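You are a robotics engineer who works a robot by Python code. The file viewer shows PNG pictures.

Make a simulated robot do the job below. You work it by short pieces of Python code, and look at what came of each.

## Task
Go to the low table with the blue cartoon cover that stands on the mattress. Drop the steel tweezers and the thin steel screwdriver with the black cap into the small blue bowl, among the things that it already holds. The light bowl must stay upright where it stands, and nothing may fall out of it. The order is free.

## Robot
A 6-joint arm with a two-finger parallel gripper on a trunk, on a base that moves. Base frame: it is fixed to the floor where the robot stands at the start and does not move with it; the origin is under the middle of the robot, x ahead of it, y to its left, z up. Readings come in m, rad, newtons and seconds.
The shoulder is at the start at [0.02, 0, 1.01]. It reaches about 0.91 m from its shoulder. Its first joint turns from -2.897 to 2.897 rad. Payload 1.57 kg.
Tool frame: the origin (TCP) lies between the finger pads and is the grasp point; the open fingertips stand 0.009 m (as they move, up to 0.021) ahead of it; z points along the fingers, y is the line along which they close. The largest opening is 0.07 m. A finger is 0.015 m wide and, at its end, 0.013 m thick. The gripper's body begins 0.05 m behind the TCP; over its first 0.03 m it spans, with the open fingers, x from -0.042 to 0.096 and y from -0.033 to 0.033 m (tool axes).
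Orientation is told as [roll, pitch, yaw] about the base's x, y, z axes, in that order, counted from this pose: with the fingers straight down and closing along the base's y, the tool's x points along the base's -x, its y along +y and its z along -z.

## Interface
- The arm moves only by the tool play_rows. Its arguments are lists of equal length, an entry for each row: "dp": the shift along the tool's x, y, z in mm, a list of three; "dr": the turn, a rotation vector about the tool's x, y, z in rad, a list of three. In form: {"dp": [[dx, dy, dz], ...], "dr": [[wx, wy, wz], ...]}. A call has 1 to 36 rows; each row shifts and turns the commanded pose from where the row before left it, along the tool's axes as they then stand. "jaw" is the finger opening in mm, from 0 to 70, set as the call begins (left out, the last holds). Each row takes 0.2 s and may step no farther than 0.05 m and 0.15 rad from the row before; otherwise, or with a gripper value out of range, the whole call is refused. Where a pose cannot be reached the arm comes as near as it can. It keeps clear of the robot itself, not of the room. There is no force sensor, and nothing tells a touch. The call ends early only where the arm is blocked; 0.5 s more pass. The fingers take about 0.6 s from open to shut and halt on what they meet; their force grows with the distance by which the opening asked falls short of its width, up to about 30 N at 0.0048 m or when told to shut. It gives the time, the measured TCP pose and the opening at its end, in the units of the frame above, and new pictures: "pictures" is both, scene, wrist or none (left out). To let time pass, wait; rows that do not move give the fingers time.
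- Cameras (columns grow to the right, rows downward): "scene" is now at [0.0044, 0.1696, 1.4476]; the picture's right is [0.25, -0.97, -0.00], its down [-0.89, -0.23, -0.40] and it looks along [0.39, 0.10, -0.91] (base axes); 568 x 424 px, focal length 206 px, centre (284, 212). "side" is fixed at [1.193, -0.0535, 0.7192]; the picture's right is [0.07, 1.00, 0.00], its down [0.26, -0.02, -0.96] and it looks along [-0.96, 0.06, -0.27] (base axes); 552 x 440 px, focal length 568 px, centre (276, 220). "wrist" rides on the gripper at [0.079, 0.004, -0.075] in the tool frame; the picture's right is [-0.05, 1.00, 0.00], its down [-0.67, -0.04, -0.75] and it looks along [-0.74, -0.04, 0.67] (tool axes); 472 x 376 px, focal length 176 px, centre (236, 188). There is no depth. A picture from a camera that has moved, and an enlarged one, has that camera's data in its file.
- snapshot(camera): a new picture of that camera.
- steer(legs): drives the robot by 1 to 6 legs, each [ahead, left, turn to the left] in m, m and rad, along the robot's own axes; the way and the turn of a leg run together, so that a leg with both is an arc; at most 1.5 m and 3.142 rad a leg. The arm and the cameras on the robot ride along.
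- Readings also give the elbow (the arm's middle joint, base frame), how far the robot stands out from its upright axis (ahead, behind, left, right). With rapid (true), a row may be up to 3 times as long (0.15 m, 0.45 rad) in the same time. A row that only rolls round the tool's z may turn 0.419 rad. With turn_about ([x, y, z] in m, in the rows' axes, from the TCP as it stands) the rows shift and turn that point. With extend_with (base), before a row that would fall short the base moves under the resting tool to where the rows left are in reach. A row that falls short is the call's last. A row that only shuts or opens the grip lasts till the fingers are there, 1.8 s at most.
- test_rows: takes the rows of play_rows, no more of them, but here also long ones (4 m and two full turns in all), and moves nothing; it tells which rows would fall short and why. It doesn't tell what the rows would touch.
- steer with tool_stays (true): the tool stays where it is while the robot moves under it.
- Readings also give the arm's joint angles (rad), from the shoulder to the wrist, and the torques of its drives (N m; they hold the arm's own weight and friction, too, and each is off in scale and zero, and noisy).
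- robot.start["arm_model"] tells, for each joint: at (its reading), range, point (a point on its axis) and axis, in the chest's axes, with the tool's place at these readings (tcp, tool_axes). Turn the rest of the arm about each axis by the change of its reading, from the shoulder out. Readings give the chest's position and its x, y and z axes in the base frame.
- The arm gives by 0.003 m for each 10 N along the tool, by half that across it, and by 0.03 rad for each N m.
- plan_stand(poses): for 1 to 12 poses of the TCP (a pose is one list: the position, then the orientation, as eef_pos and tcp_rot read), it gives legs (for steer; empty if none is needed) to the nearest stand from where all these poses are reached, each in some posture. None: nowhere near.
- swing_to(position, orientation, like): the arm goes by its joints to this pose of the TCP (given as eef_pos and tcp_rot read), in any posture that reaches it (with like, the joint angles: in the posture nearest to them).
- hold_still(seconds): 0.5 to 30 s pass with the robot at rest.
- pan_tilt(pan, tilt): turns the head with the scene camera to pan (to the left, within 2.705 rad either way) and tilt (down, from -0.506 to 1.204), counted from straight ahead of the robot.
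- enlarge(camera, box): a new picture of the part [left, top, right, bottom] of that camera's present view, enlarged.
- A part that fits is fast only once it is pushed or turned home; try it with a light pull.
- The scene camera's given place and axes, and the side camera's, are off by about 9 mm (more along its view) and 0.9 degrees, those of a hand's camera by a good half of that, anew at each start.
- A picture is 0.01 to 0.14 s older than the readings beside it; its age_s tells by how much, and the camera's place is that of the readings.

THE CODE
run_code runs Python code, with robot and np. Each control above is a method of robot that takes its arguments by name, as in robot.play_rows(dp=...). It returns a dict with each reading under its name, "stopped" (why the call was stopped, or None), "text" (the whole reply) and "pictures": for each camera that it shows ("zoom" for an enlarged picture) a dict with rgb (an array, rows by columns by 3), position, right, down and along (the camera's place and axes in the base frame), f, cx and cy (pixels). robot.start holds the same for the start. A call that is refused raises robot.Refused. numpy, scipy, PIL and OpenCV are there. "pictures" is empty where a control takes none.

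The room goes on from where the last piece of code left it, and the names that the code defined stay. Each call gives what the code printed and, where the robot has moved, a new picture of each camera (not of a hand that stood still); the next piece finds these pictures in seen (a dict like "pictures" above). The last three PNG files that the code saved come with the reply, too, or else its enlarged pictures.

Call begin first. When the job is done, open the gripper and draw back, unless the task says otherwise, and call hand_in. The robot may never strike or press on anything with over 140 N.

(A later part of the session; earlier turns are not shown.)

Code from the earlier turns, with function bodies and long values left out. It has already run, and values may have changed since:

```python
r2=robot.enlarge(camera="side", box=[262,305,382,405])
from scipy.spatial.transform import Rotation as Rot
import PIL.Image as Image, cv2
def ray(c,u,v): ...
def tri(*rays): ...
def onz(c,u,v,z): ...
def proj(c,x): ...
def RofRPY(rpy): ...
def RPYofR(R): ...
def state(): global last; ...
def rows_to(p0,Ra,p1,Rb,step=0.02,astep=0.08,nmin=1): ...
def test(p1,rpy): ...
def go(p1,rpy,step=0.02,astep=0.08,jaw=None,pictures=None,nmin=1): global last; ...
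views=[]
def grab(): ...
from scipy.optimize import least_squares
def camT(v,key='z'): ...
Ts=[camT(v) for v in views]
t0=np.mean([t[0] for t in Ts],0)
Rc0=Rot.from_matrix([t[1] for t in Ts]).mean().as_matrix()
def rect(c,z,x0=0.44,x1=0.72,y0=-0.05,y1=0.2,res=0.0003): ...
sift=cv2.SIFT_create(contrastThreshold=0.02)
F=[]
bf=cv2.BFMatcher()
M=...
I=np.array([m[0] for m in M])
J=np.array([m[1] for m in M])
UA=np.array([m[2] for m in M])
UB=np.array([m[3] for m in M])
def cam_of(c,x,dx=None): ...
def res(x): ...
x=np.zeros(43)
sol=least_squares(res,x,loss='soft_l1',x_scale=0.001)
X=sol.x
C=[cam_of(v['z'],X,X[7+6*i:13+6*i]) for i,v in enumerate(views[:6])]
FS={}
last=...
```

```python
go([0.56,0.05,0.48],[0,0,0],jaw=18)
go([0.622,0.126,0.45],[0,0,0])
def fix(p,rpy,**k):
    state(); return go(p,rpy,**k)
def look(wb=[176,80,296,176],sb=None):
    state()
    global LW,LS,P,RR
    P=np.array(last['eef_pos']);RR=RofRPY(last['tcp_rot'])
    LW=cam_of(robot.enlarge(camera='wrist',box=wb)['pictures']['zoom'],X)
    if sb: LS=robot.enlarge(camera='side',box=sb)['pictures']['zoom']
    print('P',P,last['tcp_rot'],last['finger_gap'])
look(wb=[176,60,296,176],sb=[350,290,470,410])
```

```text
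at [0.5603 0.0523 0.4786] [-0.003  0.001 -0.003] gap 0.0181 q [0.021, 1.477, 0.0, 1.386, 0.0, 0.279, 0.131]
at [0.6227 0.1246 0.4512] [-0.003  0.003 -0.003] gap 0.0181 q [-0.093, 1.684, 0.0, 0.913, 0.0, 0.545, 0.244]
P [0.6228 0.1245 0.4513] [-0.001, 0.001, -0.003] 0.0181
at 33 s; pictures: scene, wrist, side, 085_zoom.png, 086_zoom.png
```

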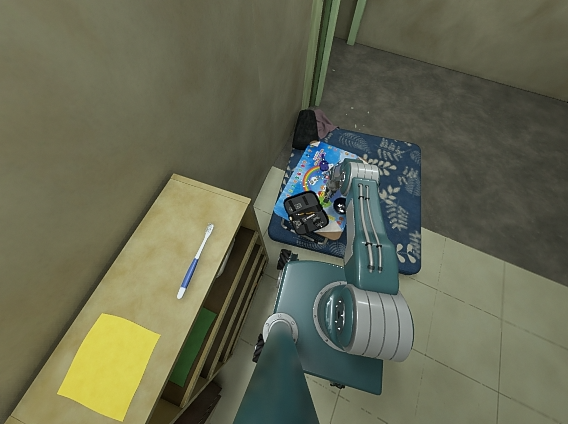

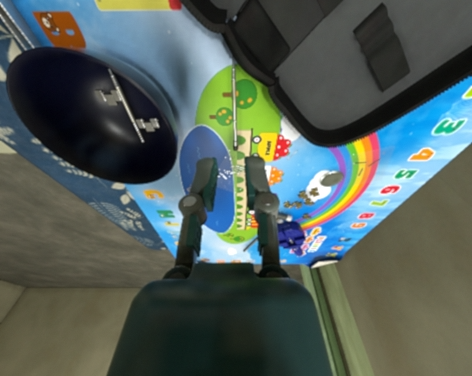

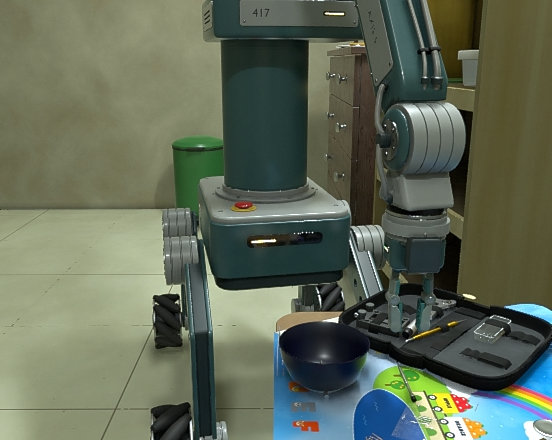

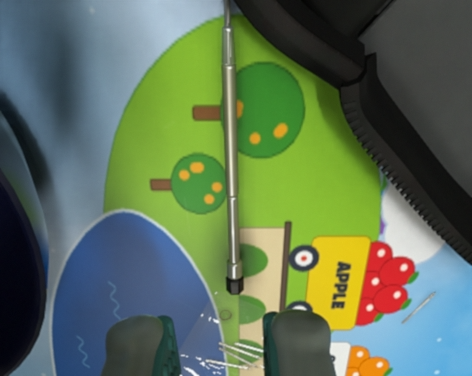

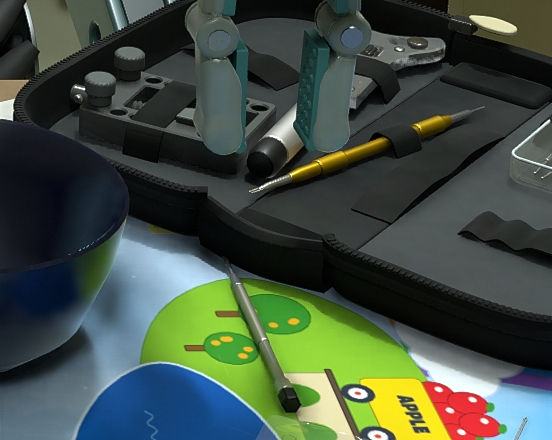

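```python
def side_cal(c,y):
    Rc=np.array([c['right'],c['down'],c['along']]).T
    Rn=Rc@Rot.from_rotvec(y[3:6]).as_matrix()
    o=dict(c);o.update(position=np.array(c['position'])+y[:3],right=Rn[:,0],down=Rn[:,1],along=Rn[:,2]);return o
# pivot-centre midpoints (front face) and tips
obs=[(LS,P+RR@[0,0,0.0205],(277,153)),(FS[24][0],FS[24][2]+FS[24][3]@[0,0,0.0203],(252,335))]
def rs(y):
    return np.r_[np.concatenate([(proj(side_cal(c,y),p)-uv)/2 for c,p,uv in obs]),y[:3]/0.009,y[3:]/0.015]
Y=least_squares(rs,np.zeros(6),x_scale=0.001).x;print(Y,rs(Y))
S=side_cal(LS,Y)
for name,uw,us in [('cap',(235,286),(290,399)),('ring',(233,198),(267,346)),('trunk',(152,184),(185,349)),('trunk2',(194,112),(216,314)),('rail',(288,223),(327,371)),('wheel',(304,257),(356,393)),('tip',(227,2),(226,260))]:
    print(name,tri(ray(LW,*uw),ray(S,*us)),onz(LW,*uw,0.3623))
```

```text
[-0.0061 -0.0043 -0.0012 -0.0024 -0.0092 -0.0073] [-0.1463 -0.2069  0.091   0.1666 -0.6831 -0.4824 -0.1358 -0.1583 -0.6108
 -0.4883]
cap (array([0.655 , 0.1242, 0.3669]), [0.0005936666437693906, 0.0005936666437693272]) [0.6585 0.1246 0.3623]
ring (array([0.6251, 0.1255, 0.3662]), [0.00028354579040920506, 0.0002835457904091689]) [0.6271 0.1256 0.3623]
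trunk (array([0.621 , 0.1015, 0.3632]), [0.0008585779751435687, 0.0008585779751435252]) [0.6217 0.1022 0.3623]
trunk2 (array([0.6019, 0.1161, 0.3637]), [0.0006764236678877034, 0.0006764236678876953]) [0.6026 0.1166 0.3623]
rail (array([0.6353, 0.1416, 0.3634]), [0.0004616335046311007, 0.00046163350463116474]) [0.6361 0.1421 0.3623]
wheel (array([0.6474, 0.1468, 0.3634]), [0.0005856548615794262, 0.0005856548615795061]) [0.6483 0.1475 0.3623]
tip (array([0.5771, 0.126 , 0.3686]), [0.0011312956286467209, 0.0011312956286468352]) [0.5787 0.1269 0.3623]
at 33 s; pictures: none, as the robot has not moved
```

```python
go([0.625,0.1255,0.41],[0,0,-0.03],step=0.012)
fix([0.625,0.1255,0.394],[0,0,-0.03],step=0.006)
look(wb=[186,100,286,190],sb=[365,335,455,410])
S=side_cal(LS,Y)
print(proj(S,P+RR@[0,0,0.0205]),proj(S,[P[0],P[1],0.3633]),proj(LW,P+RR@[0,0,0.0205]))
```

```text
at [0.6238 0.1265 0.411 ] [ 0.    -0.001 -0.021] gap 0.0181 q [-0.094, 1.847, 0.0, 0.684, 0.0, 0.609, 0.264]
at [0.6248 0.1264 0.394 ] [-0.001 -0.001 -0.029] gap 0.0181 q [-0.091, 1.943, 0.0, 0.529, 0.0, 0.67, 0.271]
P [0.6251 0.1264 0.3943] [-0.001, -0.001, -0.029] 0.0181
[270.1709 254.3957] [266.6016 302.4667] [224.3603 260.7317]
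at 36 s; pictures: scene, wrist, side, 092_zoom.png, 093_zoom.png
```

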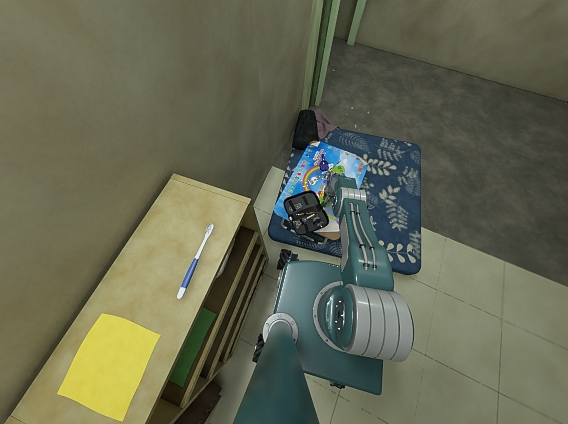

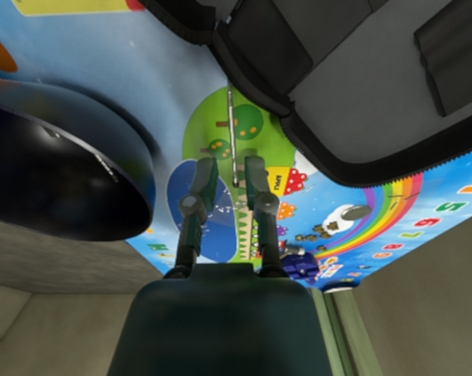

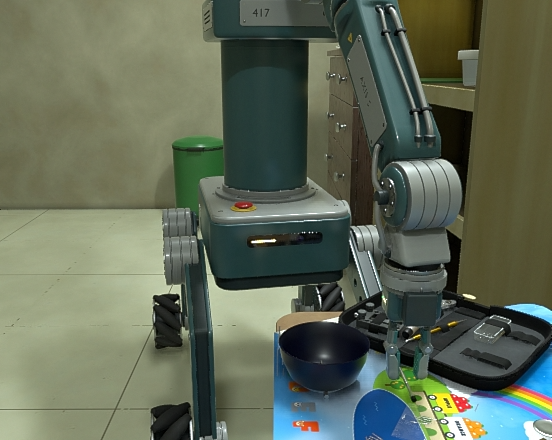

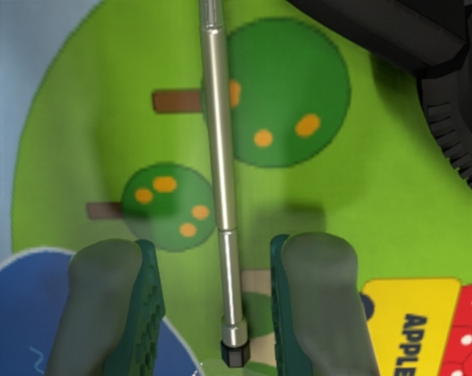

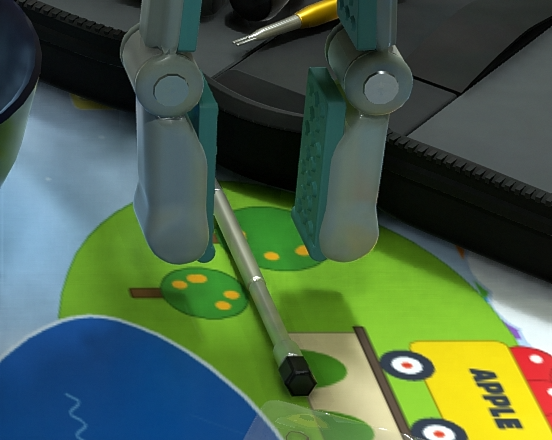

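```python
def nudge(d,n=2,jaw=None,dr=(0,0,0)):
    global last
    R=RofRPY(last['tcp_rot'])
    kw={} if jaw is None else {'jaw':jaw}
    last=robot.play_rows(dp=[(R.T@np.array(d,float)/n).tolist()]*n,dr=[(R.T@np.array(dr,float)/n).tolist()]*n,**kw)
    print(last['stopped'],np.array(last['eef_pos']),last['tcp_rot'],last['finger_gap'],last['joint torques'])
nudge([0,0,-4]);nudge([0,0,-4])
look(wb=[196,125,266,181],sb=[380,355,440,403])
```

```text
None [0.6258 0.1262 0.3897] [-0.001, -0.001, -0.029] 0.0181 [1.02, -22.6, 2.69, -5.22, -0.11, -0.3, 0.07]
None [0.6264 0.1252 0.3847] [-0.001, -0.001, -0.029] 0.0181 [0.8, -22.44, 2.57, -5.63, -0.09, -0.24, 0.06]
P [0.6264 0.1253 0.3848] [-0.001, -0.001, -0.029] 0.0181
at 38 s; pictures: scene, wrist, side, 098_zoom.png, 099_zoom.png
```

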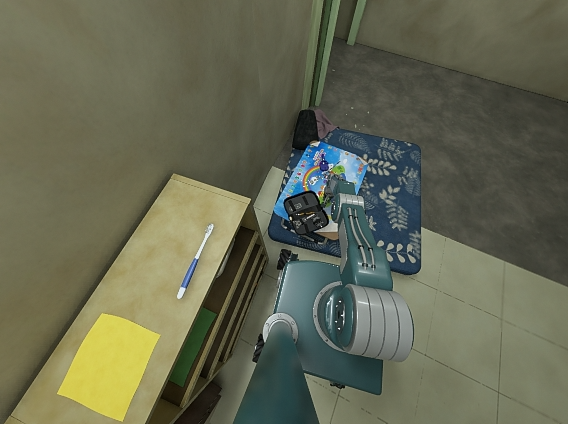

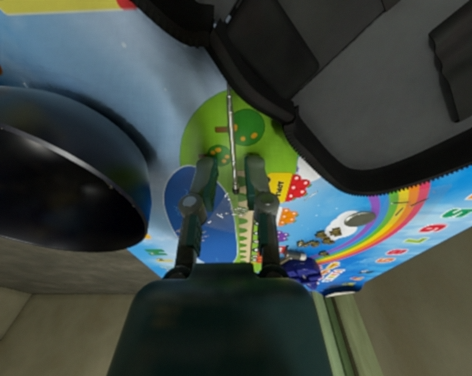

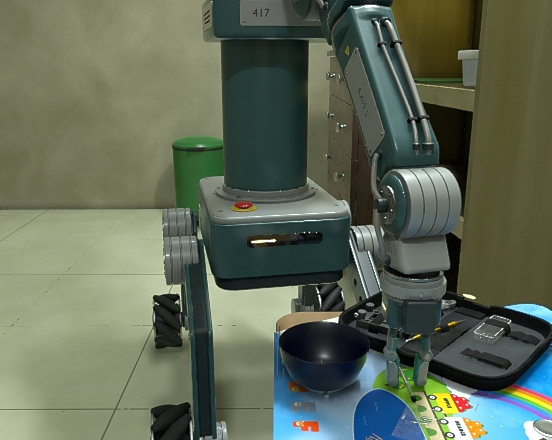

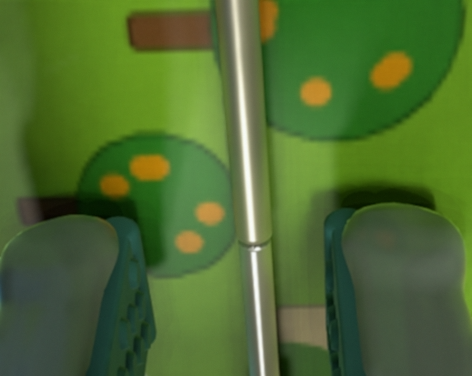

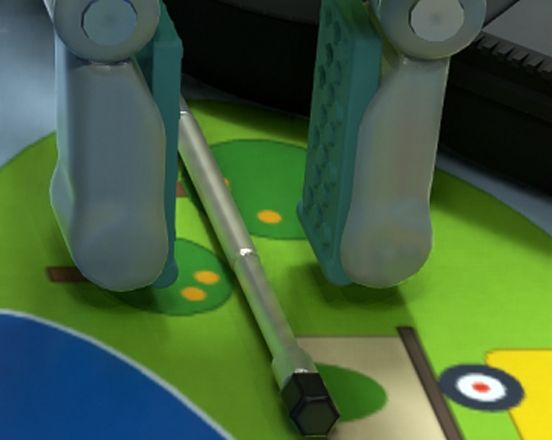

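```python
nudge([0,0.5,-1.5])
look(wb=[196,125,266,181],sb=[380,355,440,403])
```

```text
None [0.6255 0.1258 0.3834] [-0.001, -0.001, -0.029] 0.0181 [1.37, -22.44, 2.44, -5.53, -0.04, -0.28, 0.03]
P [0.6257 0.1258 0.3834] [-0.001, -0.001, -0.029] 0.0181
at 40 s; pictures: scene, wrist, side, 103_zoom.png, 104_zoom.png
```

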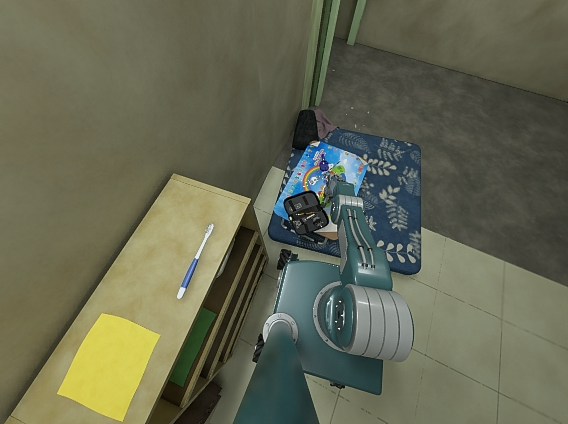

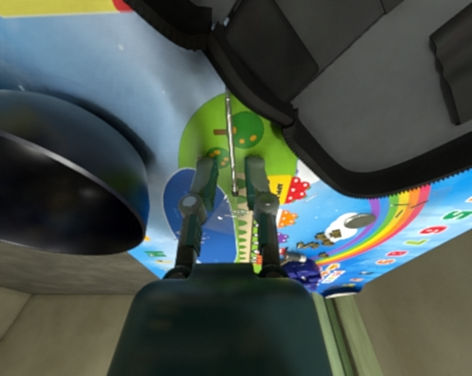

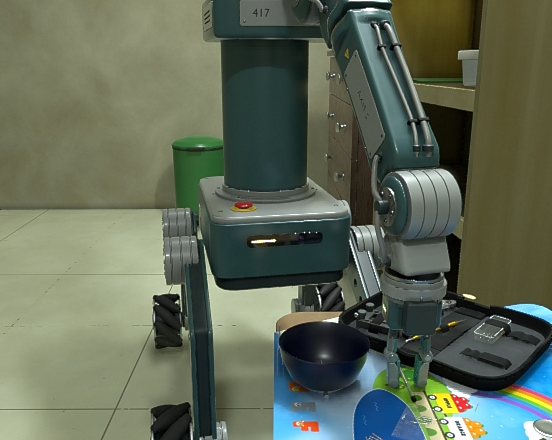

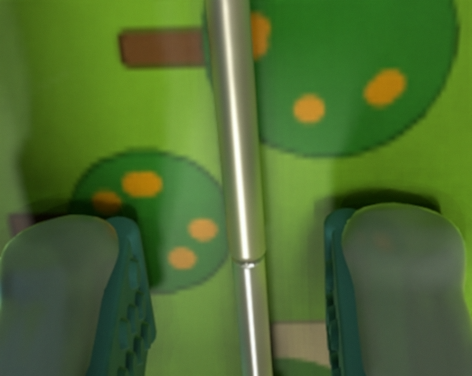

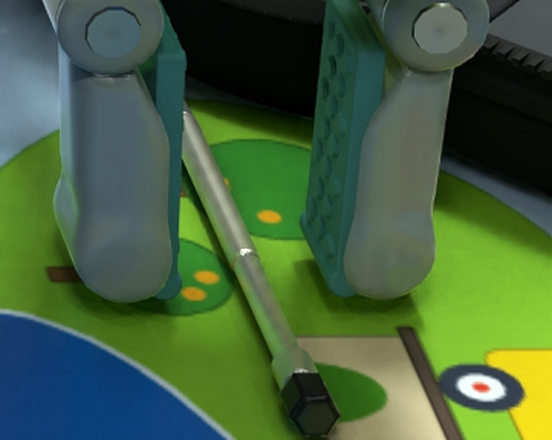

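```python
nudge([0,0.5,-1.3])
look(wb=[196,125,266,181],sb=[380,355,440,403])
```

```text
None [0.626  0.1262 0.3829] [-0.001, -0.001, -0.029] 0.0181 [0.92, -22.38, 2.34, -5.3, -0.13, -0.28, 0.07]
P [0.626  0.1262 0.3829] [-0.001, -0.001, -0.029] 0.0181
at 41 s; pictures: scene, wrist, side, 108_zoom.png, 109_zoom.png
```

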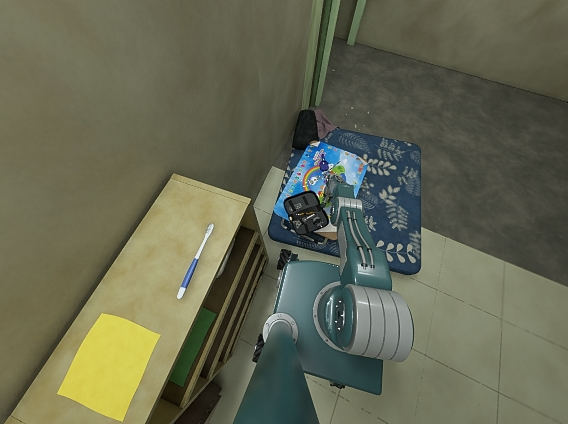

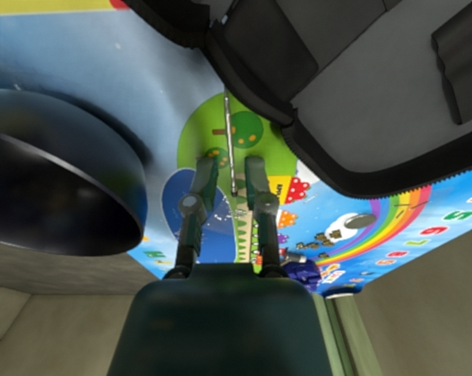

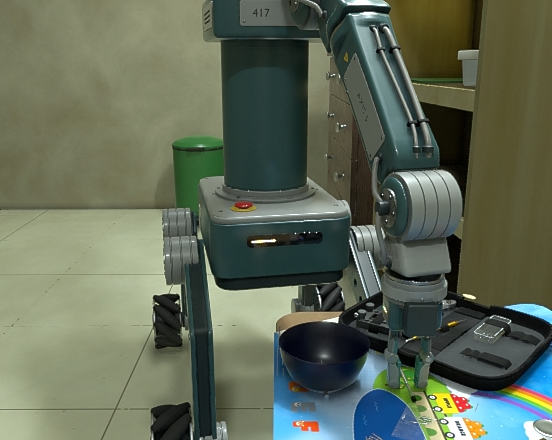

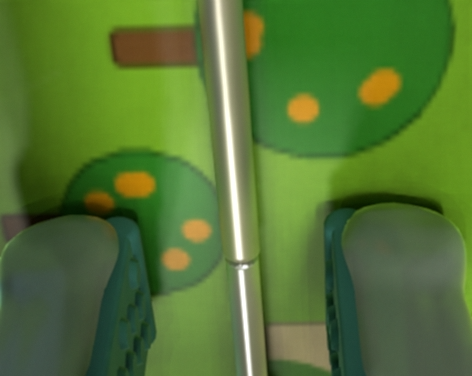

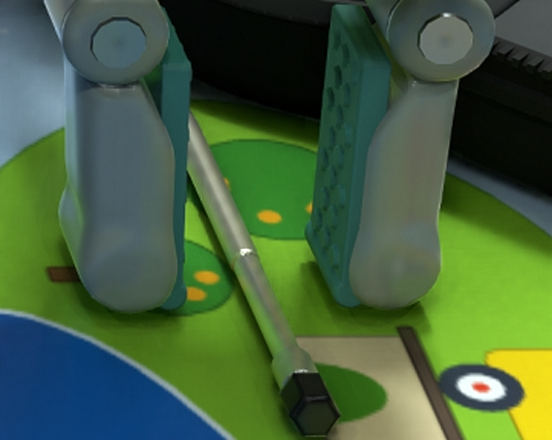

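```python
nudge([0,0,-0.9])
nudge([0,0,0],n=3,jaw=9)
nudge([0,0,0],n=5,jaw=0)
look(wb=[186,100,286,190],sb=[375,345,445,403])
```

```text
None [0.626  0.1262 0.3829] [-0.001, -0.001, -0.029] 0.0181 [0.84, -22.03, 2.62, -5.53, -0.12, -0.26, 0.04]
None [0.6268 0.1266 0.3831] [-0.001, -0.001, -0.029] 0.01 [1.06, -21.92, 2.36, -5.78, -0.08, -0.26, 0.04]
None [0.6267 0.1268 0.3831] [-0.003, 0.001, -0.029] 0.004 [0.98, -21.79, 2.52, -5.72, -0.05, -0.24, 0.01]
P [0.6267 0.1268 0.3831] [-0.003, 0.001, -0.029] 0.004
at 44 s; pictures: scene, wrist, side, 115_zoom.png, 116_zoom.png
```

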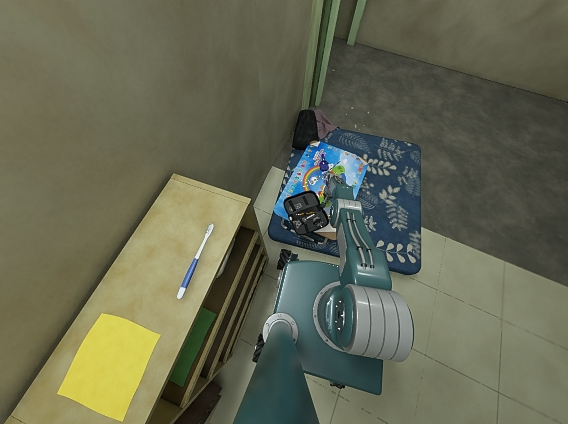

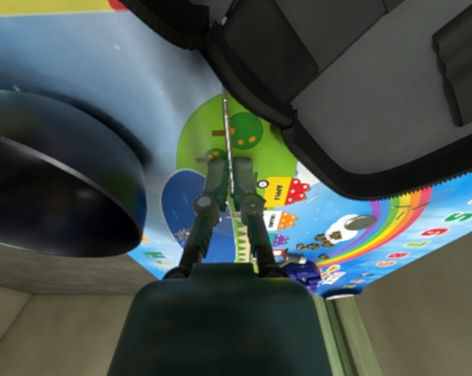

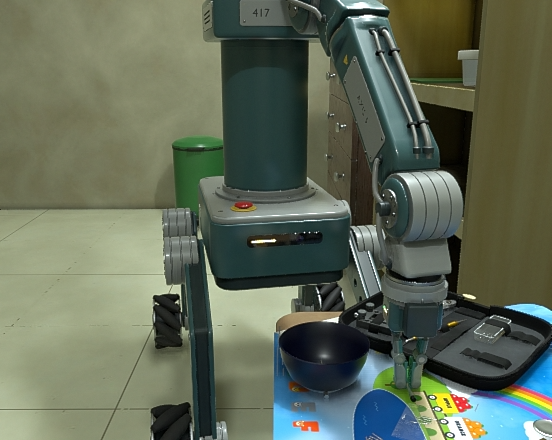

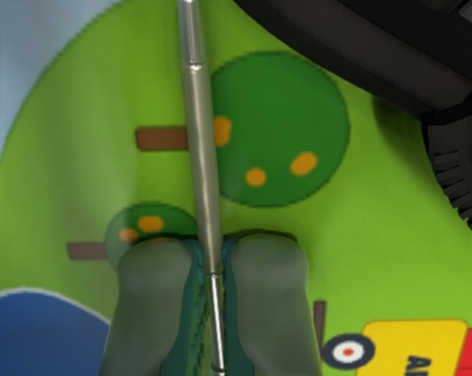

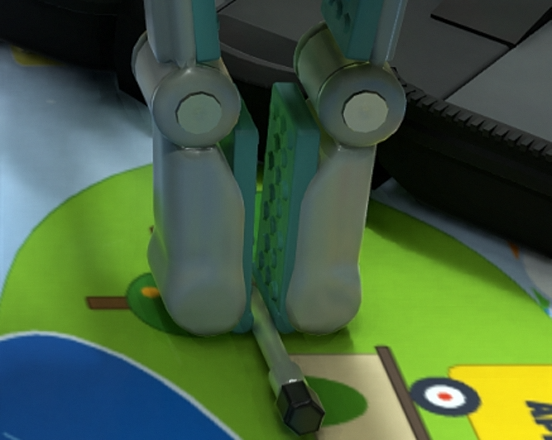

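```python
nudge([1,0,4],n=3)
nudge([4,-2,2],n=3)
nudge([0,0,20],n=4)
look(wb=[176,60,296,190],sb=[355,320,455,403])
```

```text
None [0.6278 0.1249 0.3847] [-0.003, 0.001, -0.029] 0.004 [0.87, -22.66, 2.68, -5.85, -0.08, -0.2, 0.06]
None [0.6325 0.1234 0.388 ] [-0.003, 0.001, -0.029] 0.004 [1.05, -22.19, 2.59, -6.31, -0.15, -0.14, 0.06]
None [0.6312 0.1232 0.4079] [-0.003, -0.001, -0.029] 0.004 [0.89, -22.55, 2.37, -5.61, -0.12, -0.11, 0.09]
P [0.6313 0.1232 0.4079] [-0.003, 0.001, -0.029] 0.004
at 48 s; pictures: scene, wrist, side, 122_zoom.png, 123_zoom.png
```

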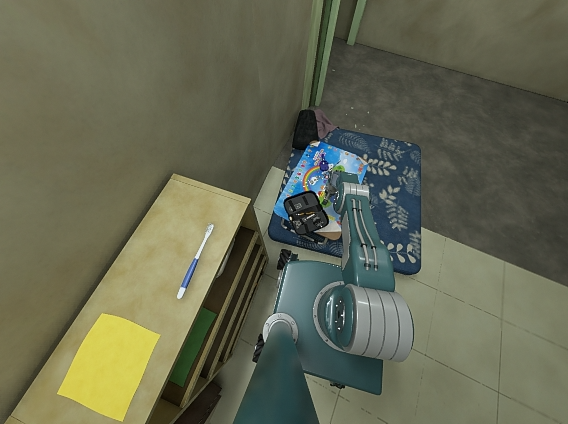

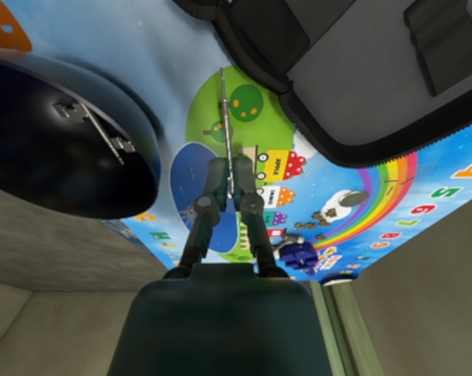

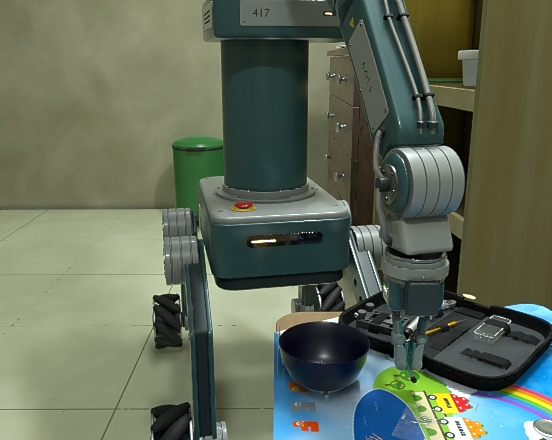

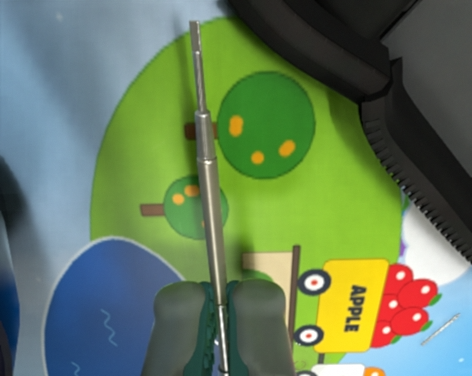

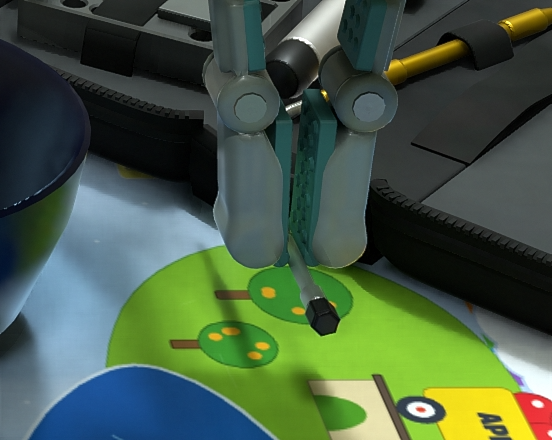

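```python
print('tip in tool',RR.T@(onz(LW,195,21,P[2]-0.018)-P))
S=side_cal(LS,Y)
go([0.625,0.123,0.46],[0,0,-0.03],step=0.012)
pts=[(2,953-944,135),(2,1052-944,36),(2,1212-944,200),(2,1115-944,306),(3,171,635-376),(3,285,543-376),(3,382,628-376),(3,268,729-376),(0,146,322),(0,342,325),(0,243,251),(4,594-472,725-376),(4,766-472,730-376)]
def rb(b): return [np.linalg.norm(onz(C[i],u,v,b[2])[:2]-b[:2])-b[3] for i,u,v in pts]
sb=least_squares(rb,[0.61,0.03,0.41,0.048],x_scale=0.001);B=sb.x;print(B,np.array(rb(B)))
print('links',tri(ray(C[0],223,281),ray(C[2],1093-944,137),ray(C[3],237,618-376)),tri(ray(C[0],261,314),ray(C[2],1107-944,213),ray(C[3],305,625-376)))
print('rod',tri(ray(C[0],242,333),ray(C[2],1074-944,220),ray(C[3],299,653-376)),tri(ray(C[2],1140-944,111),ray(C[3],235,574-376)))
# outer profile from the first side zoom
a=side_cal(r2['pictures']['zoom'],Y)
for (ul,ur,v) in [(86,487,170),(105,470,250),(135,440,315),(165,415,345),(215,370,372)]:
    p,d=ray(a,ul,v);pl=p+d*(B[0]-p[0])/d[0];p,d=ray(a,ur,v);pr=p+d*(B[0]-p[0])/d[0];print(pl,pr)
```

```text
tip in tool [0.0552 0.0012 0.0181]
at [0.6251 0.1228 0.4611] [ 0.005  0.003 -0.038] gap 0.004 q [-0.086, 1.662, 0.0, 0.932, 0.01, 0.548, 0.264]
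[0.6085 0.0329 0.4109 0.0507] [ 0.0006  0.0003 -0.0001  0.0003  0.0005  0.0001  0.0004 -0.0008 -0.0001
  0.0002 -0.0006 -0.0002 -0.0006]
links (array([0.5948, 0.0219, 0.3773]), [0.0005703743335189043, 0.0016341679694696666, 0.0013005621561427902]) (array([0.6286, 0.0442, 0.3648]), [0.00035165619357443344, 0.0002883932076635506, 0.0006253972092725683])
rod (array([0.6403, 0.0313, 0.3692]), [6.0489975326893145e-06, 0.0002637084227540188, 0.0002685603005807879]) (array([0.578 , 0.0341, 0.3686]), [0.00021137731611356106, 0.00021137731611353615])
[ 0.6085 -0.0205  0.4122] [0.6085 0.0835 0.4096]
[ 0.6085 -0.0155  0.3892] [0.6085 0.0802 0.3866]
[ 0.6085 -0.0075  0.3701] [0.6085 0.0731 0.3677]
[0.6085 0.0005 0.361 ] [0.6085 0.0668 0.359 ]
[0.6085 0.0139 0.3526] [0.6085 0.0551 0.3513]
at 50 s; pictures: scene, wrist, side
```

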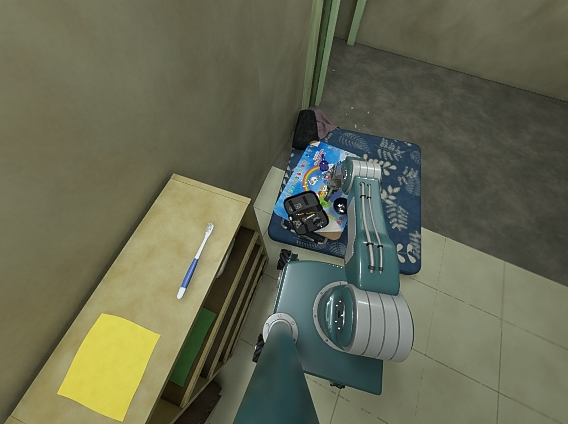

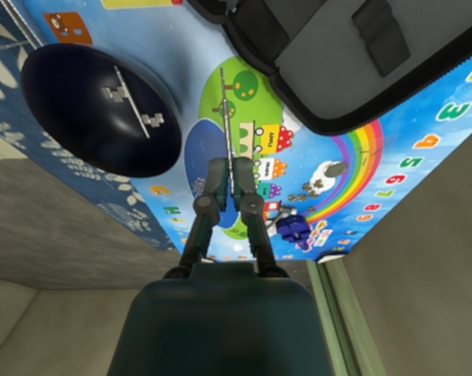

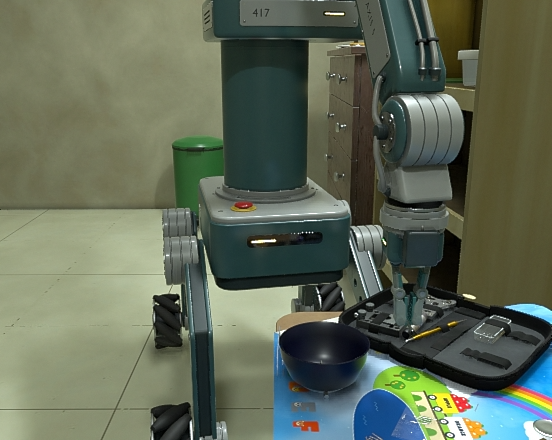

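```python
rpy=[0,-0.38,0.0];Rt=RofRPY(rpy)
Tsd=np.array([0.6115,0.039,0.396])-Rt@[0.012,0.0005,0.018];print(Tsd)
print(test(Tsd+[0,0,0.05],rpy))
go([0.615,0.08,0.48],[0,-0.15,0],step=0.012,astep=0.04)
go(Tsd+[0,0,0.055],rpy,step=0.012,astep=0.04)
fix(Tsd+[0,0,0.018],rpy,step=0.008)
look(wb=[146,60,316,230],sb=[265,290,385,400])
```

```text
[0.616  0.0385 0.4172]
would fall short: row 3, 4 (row 3: the arm can't take that pose from this posture; short by 0.005 m and 0.017 rad; another posture of the arm reaches the last pose; with extend_with the robot looks for a place from which the rows are in reach)
at [0.6151 0.0806 0.4783] [-0.003 -0.152  0.005] gap 0.004 q [-0.028, 1.522, 0.0, 1.253, -0.131, 0.22, 0.3]
at [0.6146 0.0586 0.4768] [ 0.002 -0.265  0.004] gap 0.004 q [0.009, 1.513, 0.0, 1.333, -0.829, 0.045, 0.96]
at [0.6151 0.0573 0.4714] [ 0.008 -0.275  0.004] gap 0.004 q [0.014, 1.522, 0.0, 1.328, -0.99, 0.033, 1.117]
P [0.615  0.0573 0.4713] [0.006, -0.275, 0.004] 0.0035
at 54 s; pictures: scene, wrist, side, 133_zoom.png, 134_zoom.png
```

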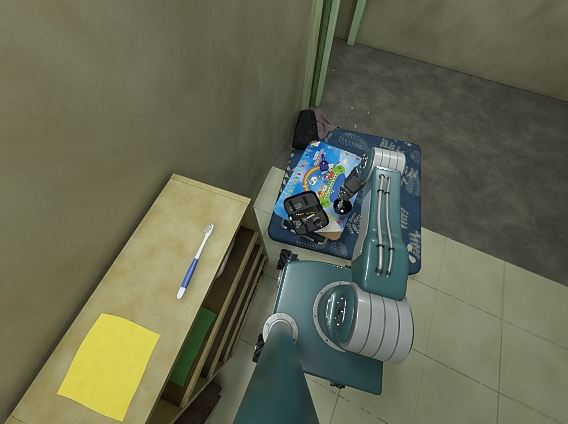

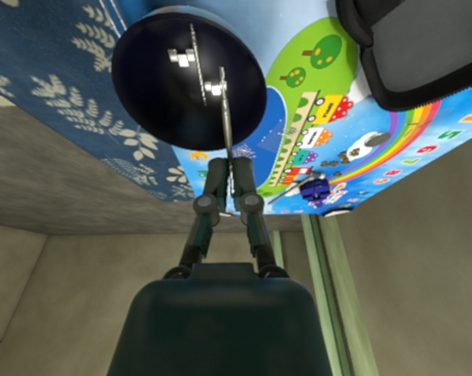

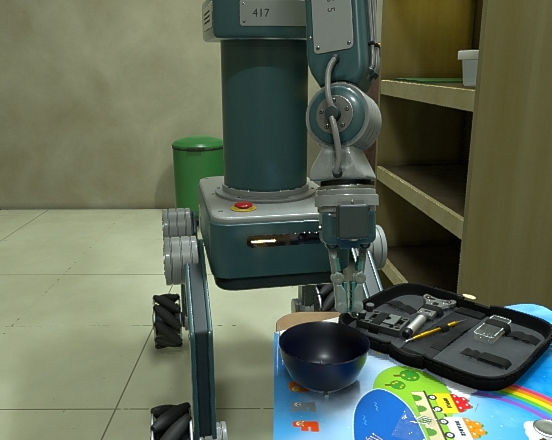

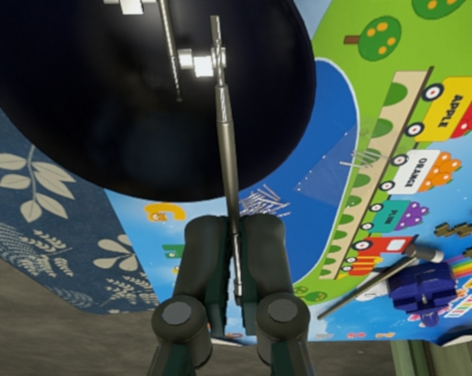

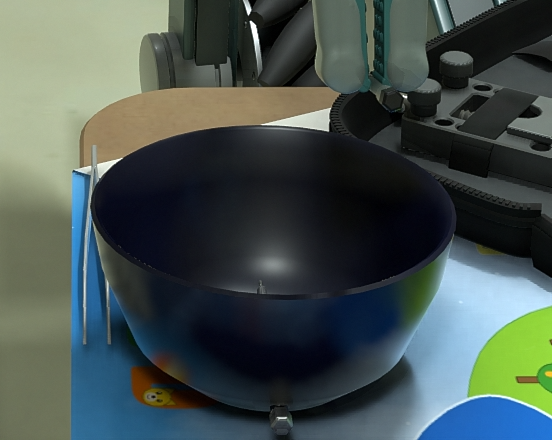

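```python
p,d=ray(LW,215,17);pt=RR.T@(p-P);dt=RR.T@d
print('tip if tool x=0.055',pt+dt*(0.0552-pt[0])/dt[0],' if z=.018',pt+dt*(0.018-pt[2])/dt[2])
print(test([0.615,0.04,0.468],[0,-0.17,0]))
go([0.615,0.057,0.471],[0,-0.24,0],step=0.004,astep=0.008)
go([0.615,0.04,0.468],[0,-0.17,0],step=0.004,astep=0.015)
look(wb=[176,40,296,230],sb=[285,280,375,360])
```

```text
tip if tool x=0.055 [0.0552 0.001  0.0127]  if z=.018 [0.0539 0.0006 0.018 ]
would fall short: row 1 (row 1: the arm can't take that pose from this posture; short by 0.017 m and 0.105 rad; another posture of the arm reaches the last pose; with extend_with the robot looks for a place from which the rows are in reach)
at [0.6143 0.056  0.472 ] [-0.005 -0.249 -0.004] gap 0.0035 q [0.012, 1.524, 0.0, 1.312, -0.569, 0.072, 0.705]
at [0.6155 0.0401 0.4688] [ 0.007 -0.171  0.001] gap 0.0035 q [0.052, 1.543, 0.0, 1.255, -0.049, 0.173, 0.141]
P [0.6155 0.0401 0.4688] [0.007, -0.171, 0.003] 0.0035
at 58 s; pictures: scene, wrist, side, 140_zoom.png, 141_zoom.png
```

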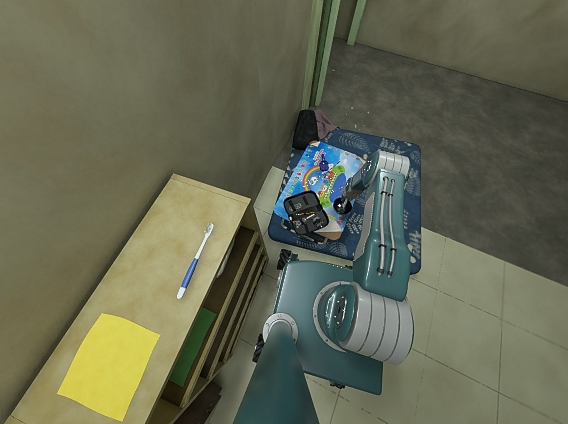

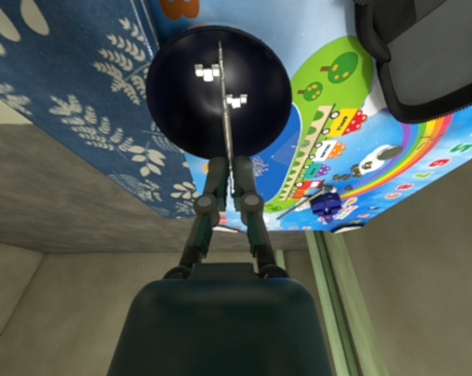

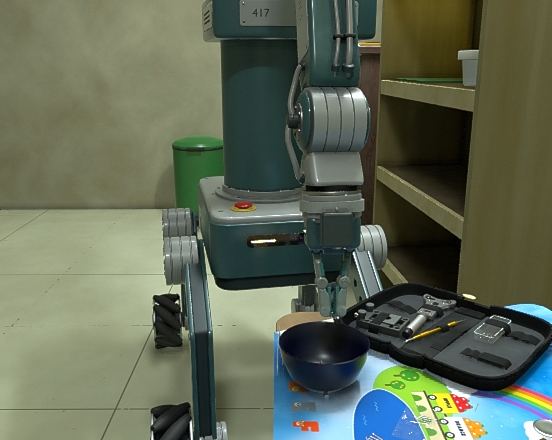

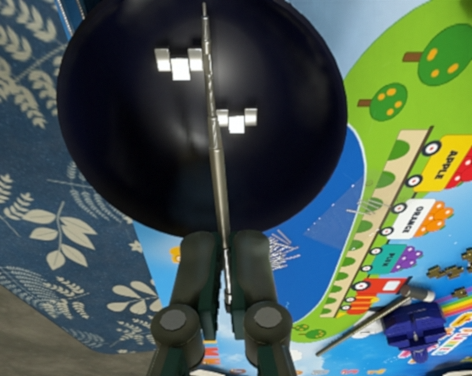

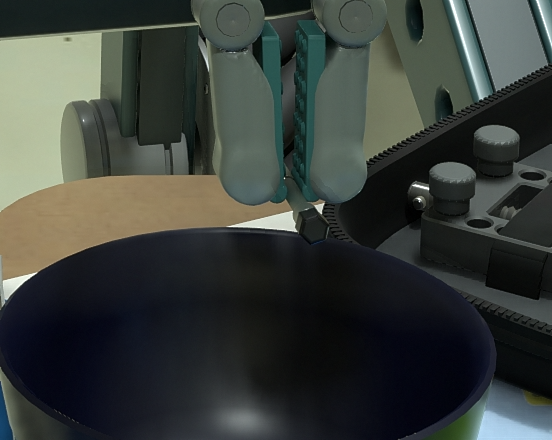

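```python
rpy=[0,-0.2,0.0];Rt=RofRPY(rpy)
Tsd=np.array([0.6095,0.037,0.399])-Rt@[0.012,0.0005,0.018];print(Tsd)
print(test(Tsd,rpy))
go(Tsd+[0,0,0.03],[0,-0.18,0],step=0.006,astep=0.015)
fix(Tsd+[0,0,0.012],rpy,step=0.006,astep=0.015)
look(wb=[156,40,306,230],sb=[270,300,380,390])
print('tip',P+RR@[0.055,0.001,0.018],'cap',P+RR@[-0.031,0,0.018])
```

```text
[0.6177 0.0365 0.419 ]
every row is in reach
at [0.6179 0.0365 0.4476] [-0.002 -0.174 -0.003] gap 0.0035 q [0.056, 1.604, 0.0, 1.182, -0.101, 0.185, 0.197]
at [0.6181 0.0342 0.4306] [ 0.002 -0.203 -0.001] gap 0.0035 q [0.058, 1.649, 0.0, 1.145, -0.108, 0.145, 0.195]
P [0.6181 0.0342 0.4307] [0.002, -0.203, -0.001] 0.0035
tip [0.5679 0.0353 0.402 ] cap [0.6521 0.0342 0.4193]
at 61 s; pictures: scene, wrist, side, 148_zoom.png, 149_zoom.png
```

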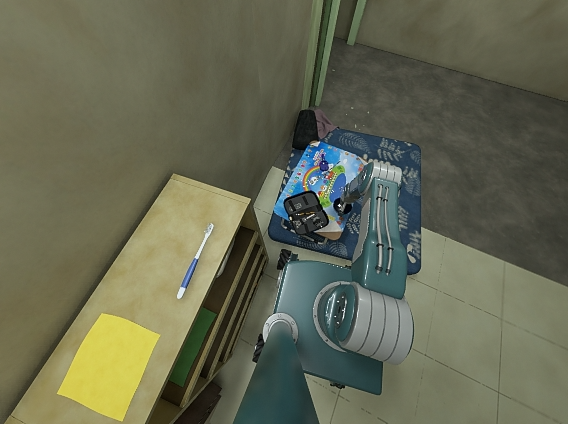

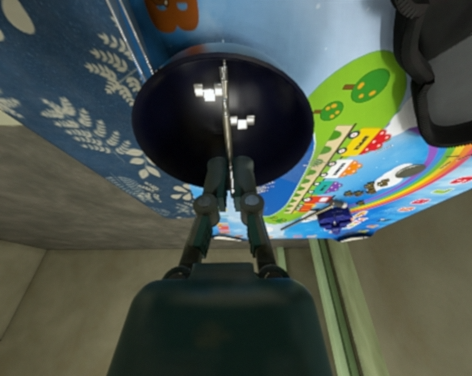

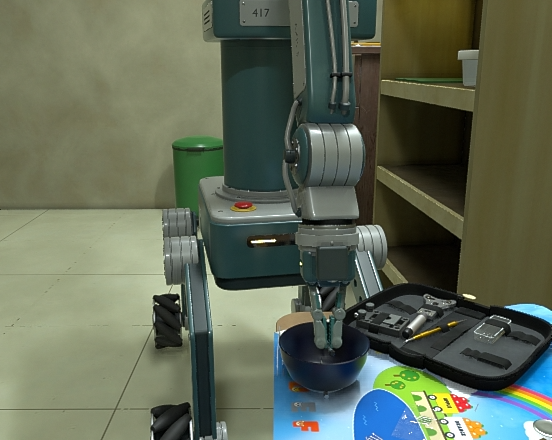

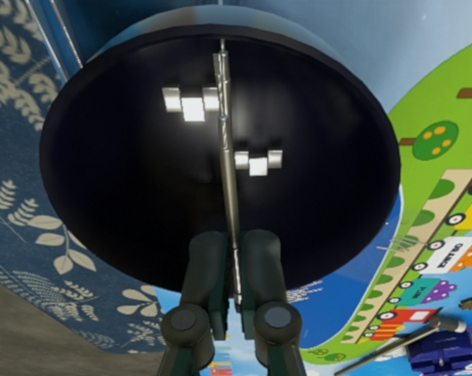

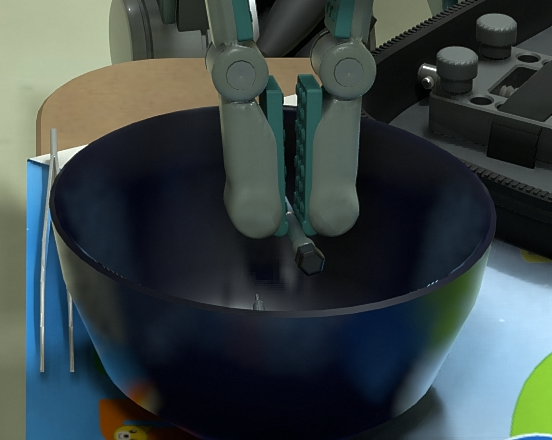

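```python
nudge([0,3,-10],n=4)
look(wb=[156,40,306,230],sb=[270,300,380,400])
print('tip',P+RR@[0.055,0.001,0.018],'cap',P+RR@[-0.031,0,0.018])
```

```text
None [0.6188 0.0395 0.421 ] [0.002, -0.204, 0.0] 0.0035 [0.96, -19.83, 2.46, -3.06, -0.01, -0.33, 0.05]
P [0.6188 0.0394 0.421 ] [0.002, -0.204, 0.0] 0.0035
tip [0.5686 0.0404 0.3922] cap [0.6528 0.0394 0.4097]
at 63 s; pictures: scene, wrist, side, 153_zoom.png, 154_zoom.png
```

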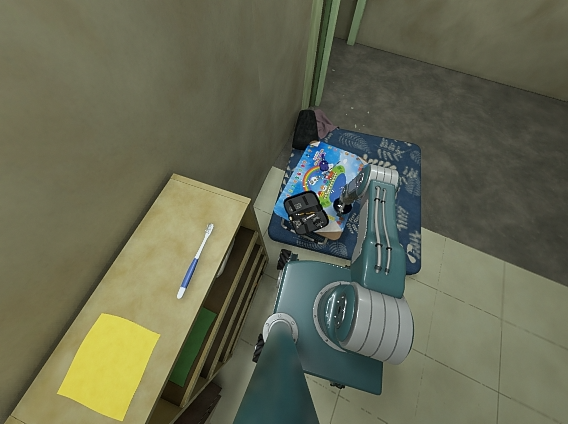

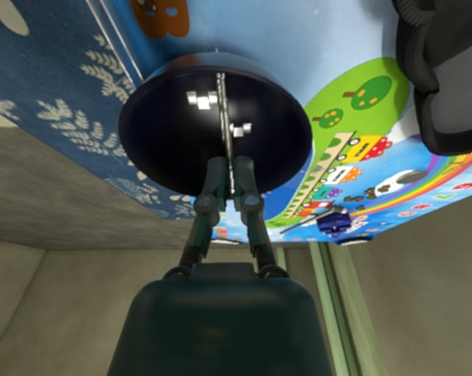

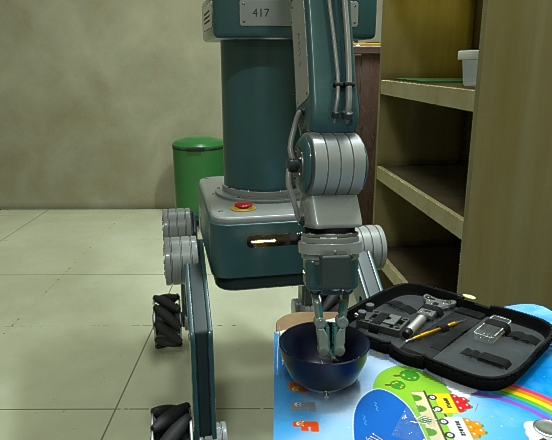

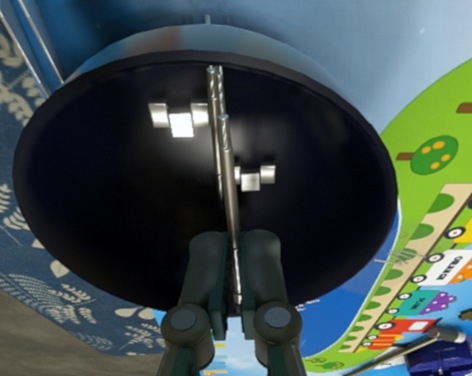

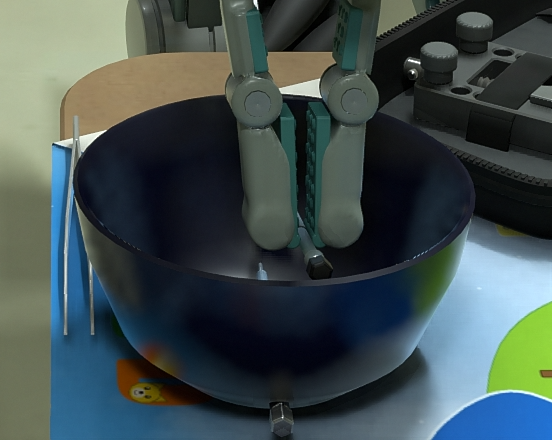

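```python
nudge([-0.5,-1,-3],n=2)
nudge([0,0,0],n=5,jaw=14)
robot.hold_still(seconds=1.0)
look(wb=[156,40,306,230],sb=[270,300,380,400])
```

```text
None [0.6188 0.0391 0.4205] [0.001, -0.208, 0.001] 0.0035 [1.41, -17.61, 2.42, -1.9, 0.04, -0.15, 0.0]
None [0.6157 0.0373 0.4182] [-0.003, -0.199, 0.002] 0.0138 [0.87, -22.44, 2.42, -3.72, -0.11, -0.49, 0.04]
P [0.6156 0.0373 0.4182] [-0.003, -0.199, 0.002] 0.0138
at 67 s; pictures: scene, wrist, side, 160_zoom.png, 161_zoom.png
```

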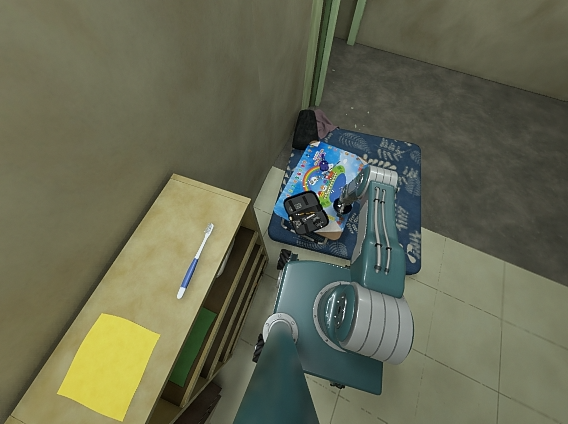

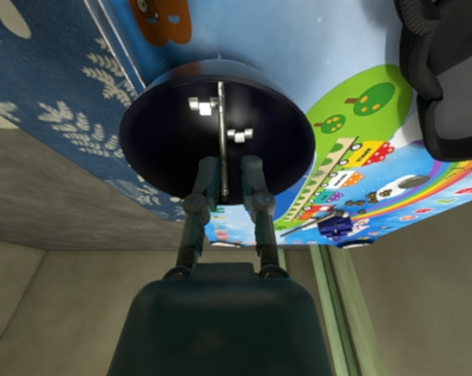

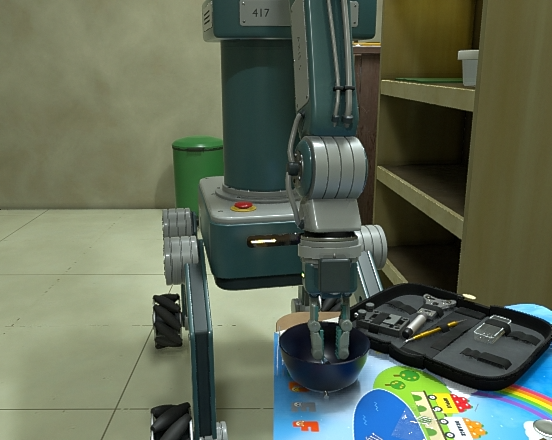

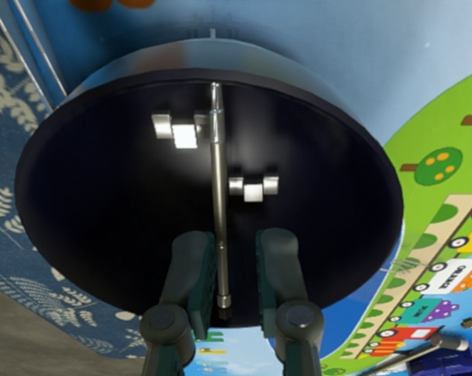

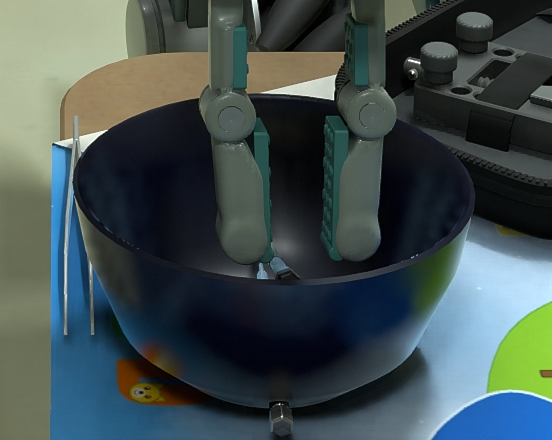

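```python
nudge([0,0,0],n=3,jaw=20)
nudge([0,0,20],n=5)
go([0.615,0.037,0.47],[0,0,0],step=0.008,astep=0.03)
look(wb=[156,40,306,170],sb=[270,300,380,400])
LW1=LW
go([0.60,0.02,0.48],[0,0,-0.6])
look(wb=[146,20,326,170])
LW2=LW
```

```text
None [0.6161 0.0376 0.4186] [-0.005, -0.197, 0.002] 0.0199 [0.91, -22.28, 2.59, -3.35, -0.08, -0.53, 0.04]
None [0.6186 0.0397 0.4372] [-0.003, -0.197, 0.002] 0.0199 [0.56, -22.39, 2.26, -3.42, 0.0, -0.38, -0.01]
at [0.6135 0.0352 0.4697] [ 0.001 -0.005  0.002] gap 0.0199 q [0.061, 1.573, 0.0, 1.133, 0.0, 0.431, 0.084]
P [0.6119 0.0354 0.4702] [0.001, -0.003, 0.002] 0.0199
at [0.6019 0.0199 0.4793] [ 0.001 -0.001 -0.606] gap 0.0199 q [0.091, 1.525, 0.0, 1.223, 0.007, 0.389, 0.658]
P [0.602  0.02   0.4793] [0.002, -0.001, -0.604] 0.0199
at 74 s; pictures: scene, wrist, side, 167_zoom.png, 168_zoom.png, 171_zoom.png
```

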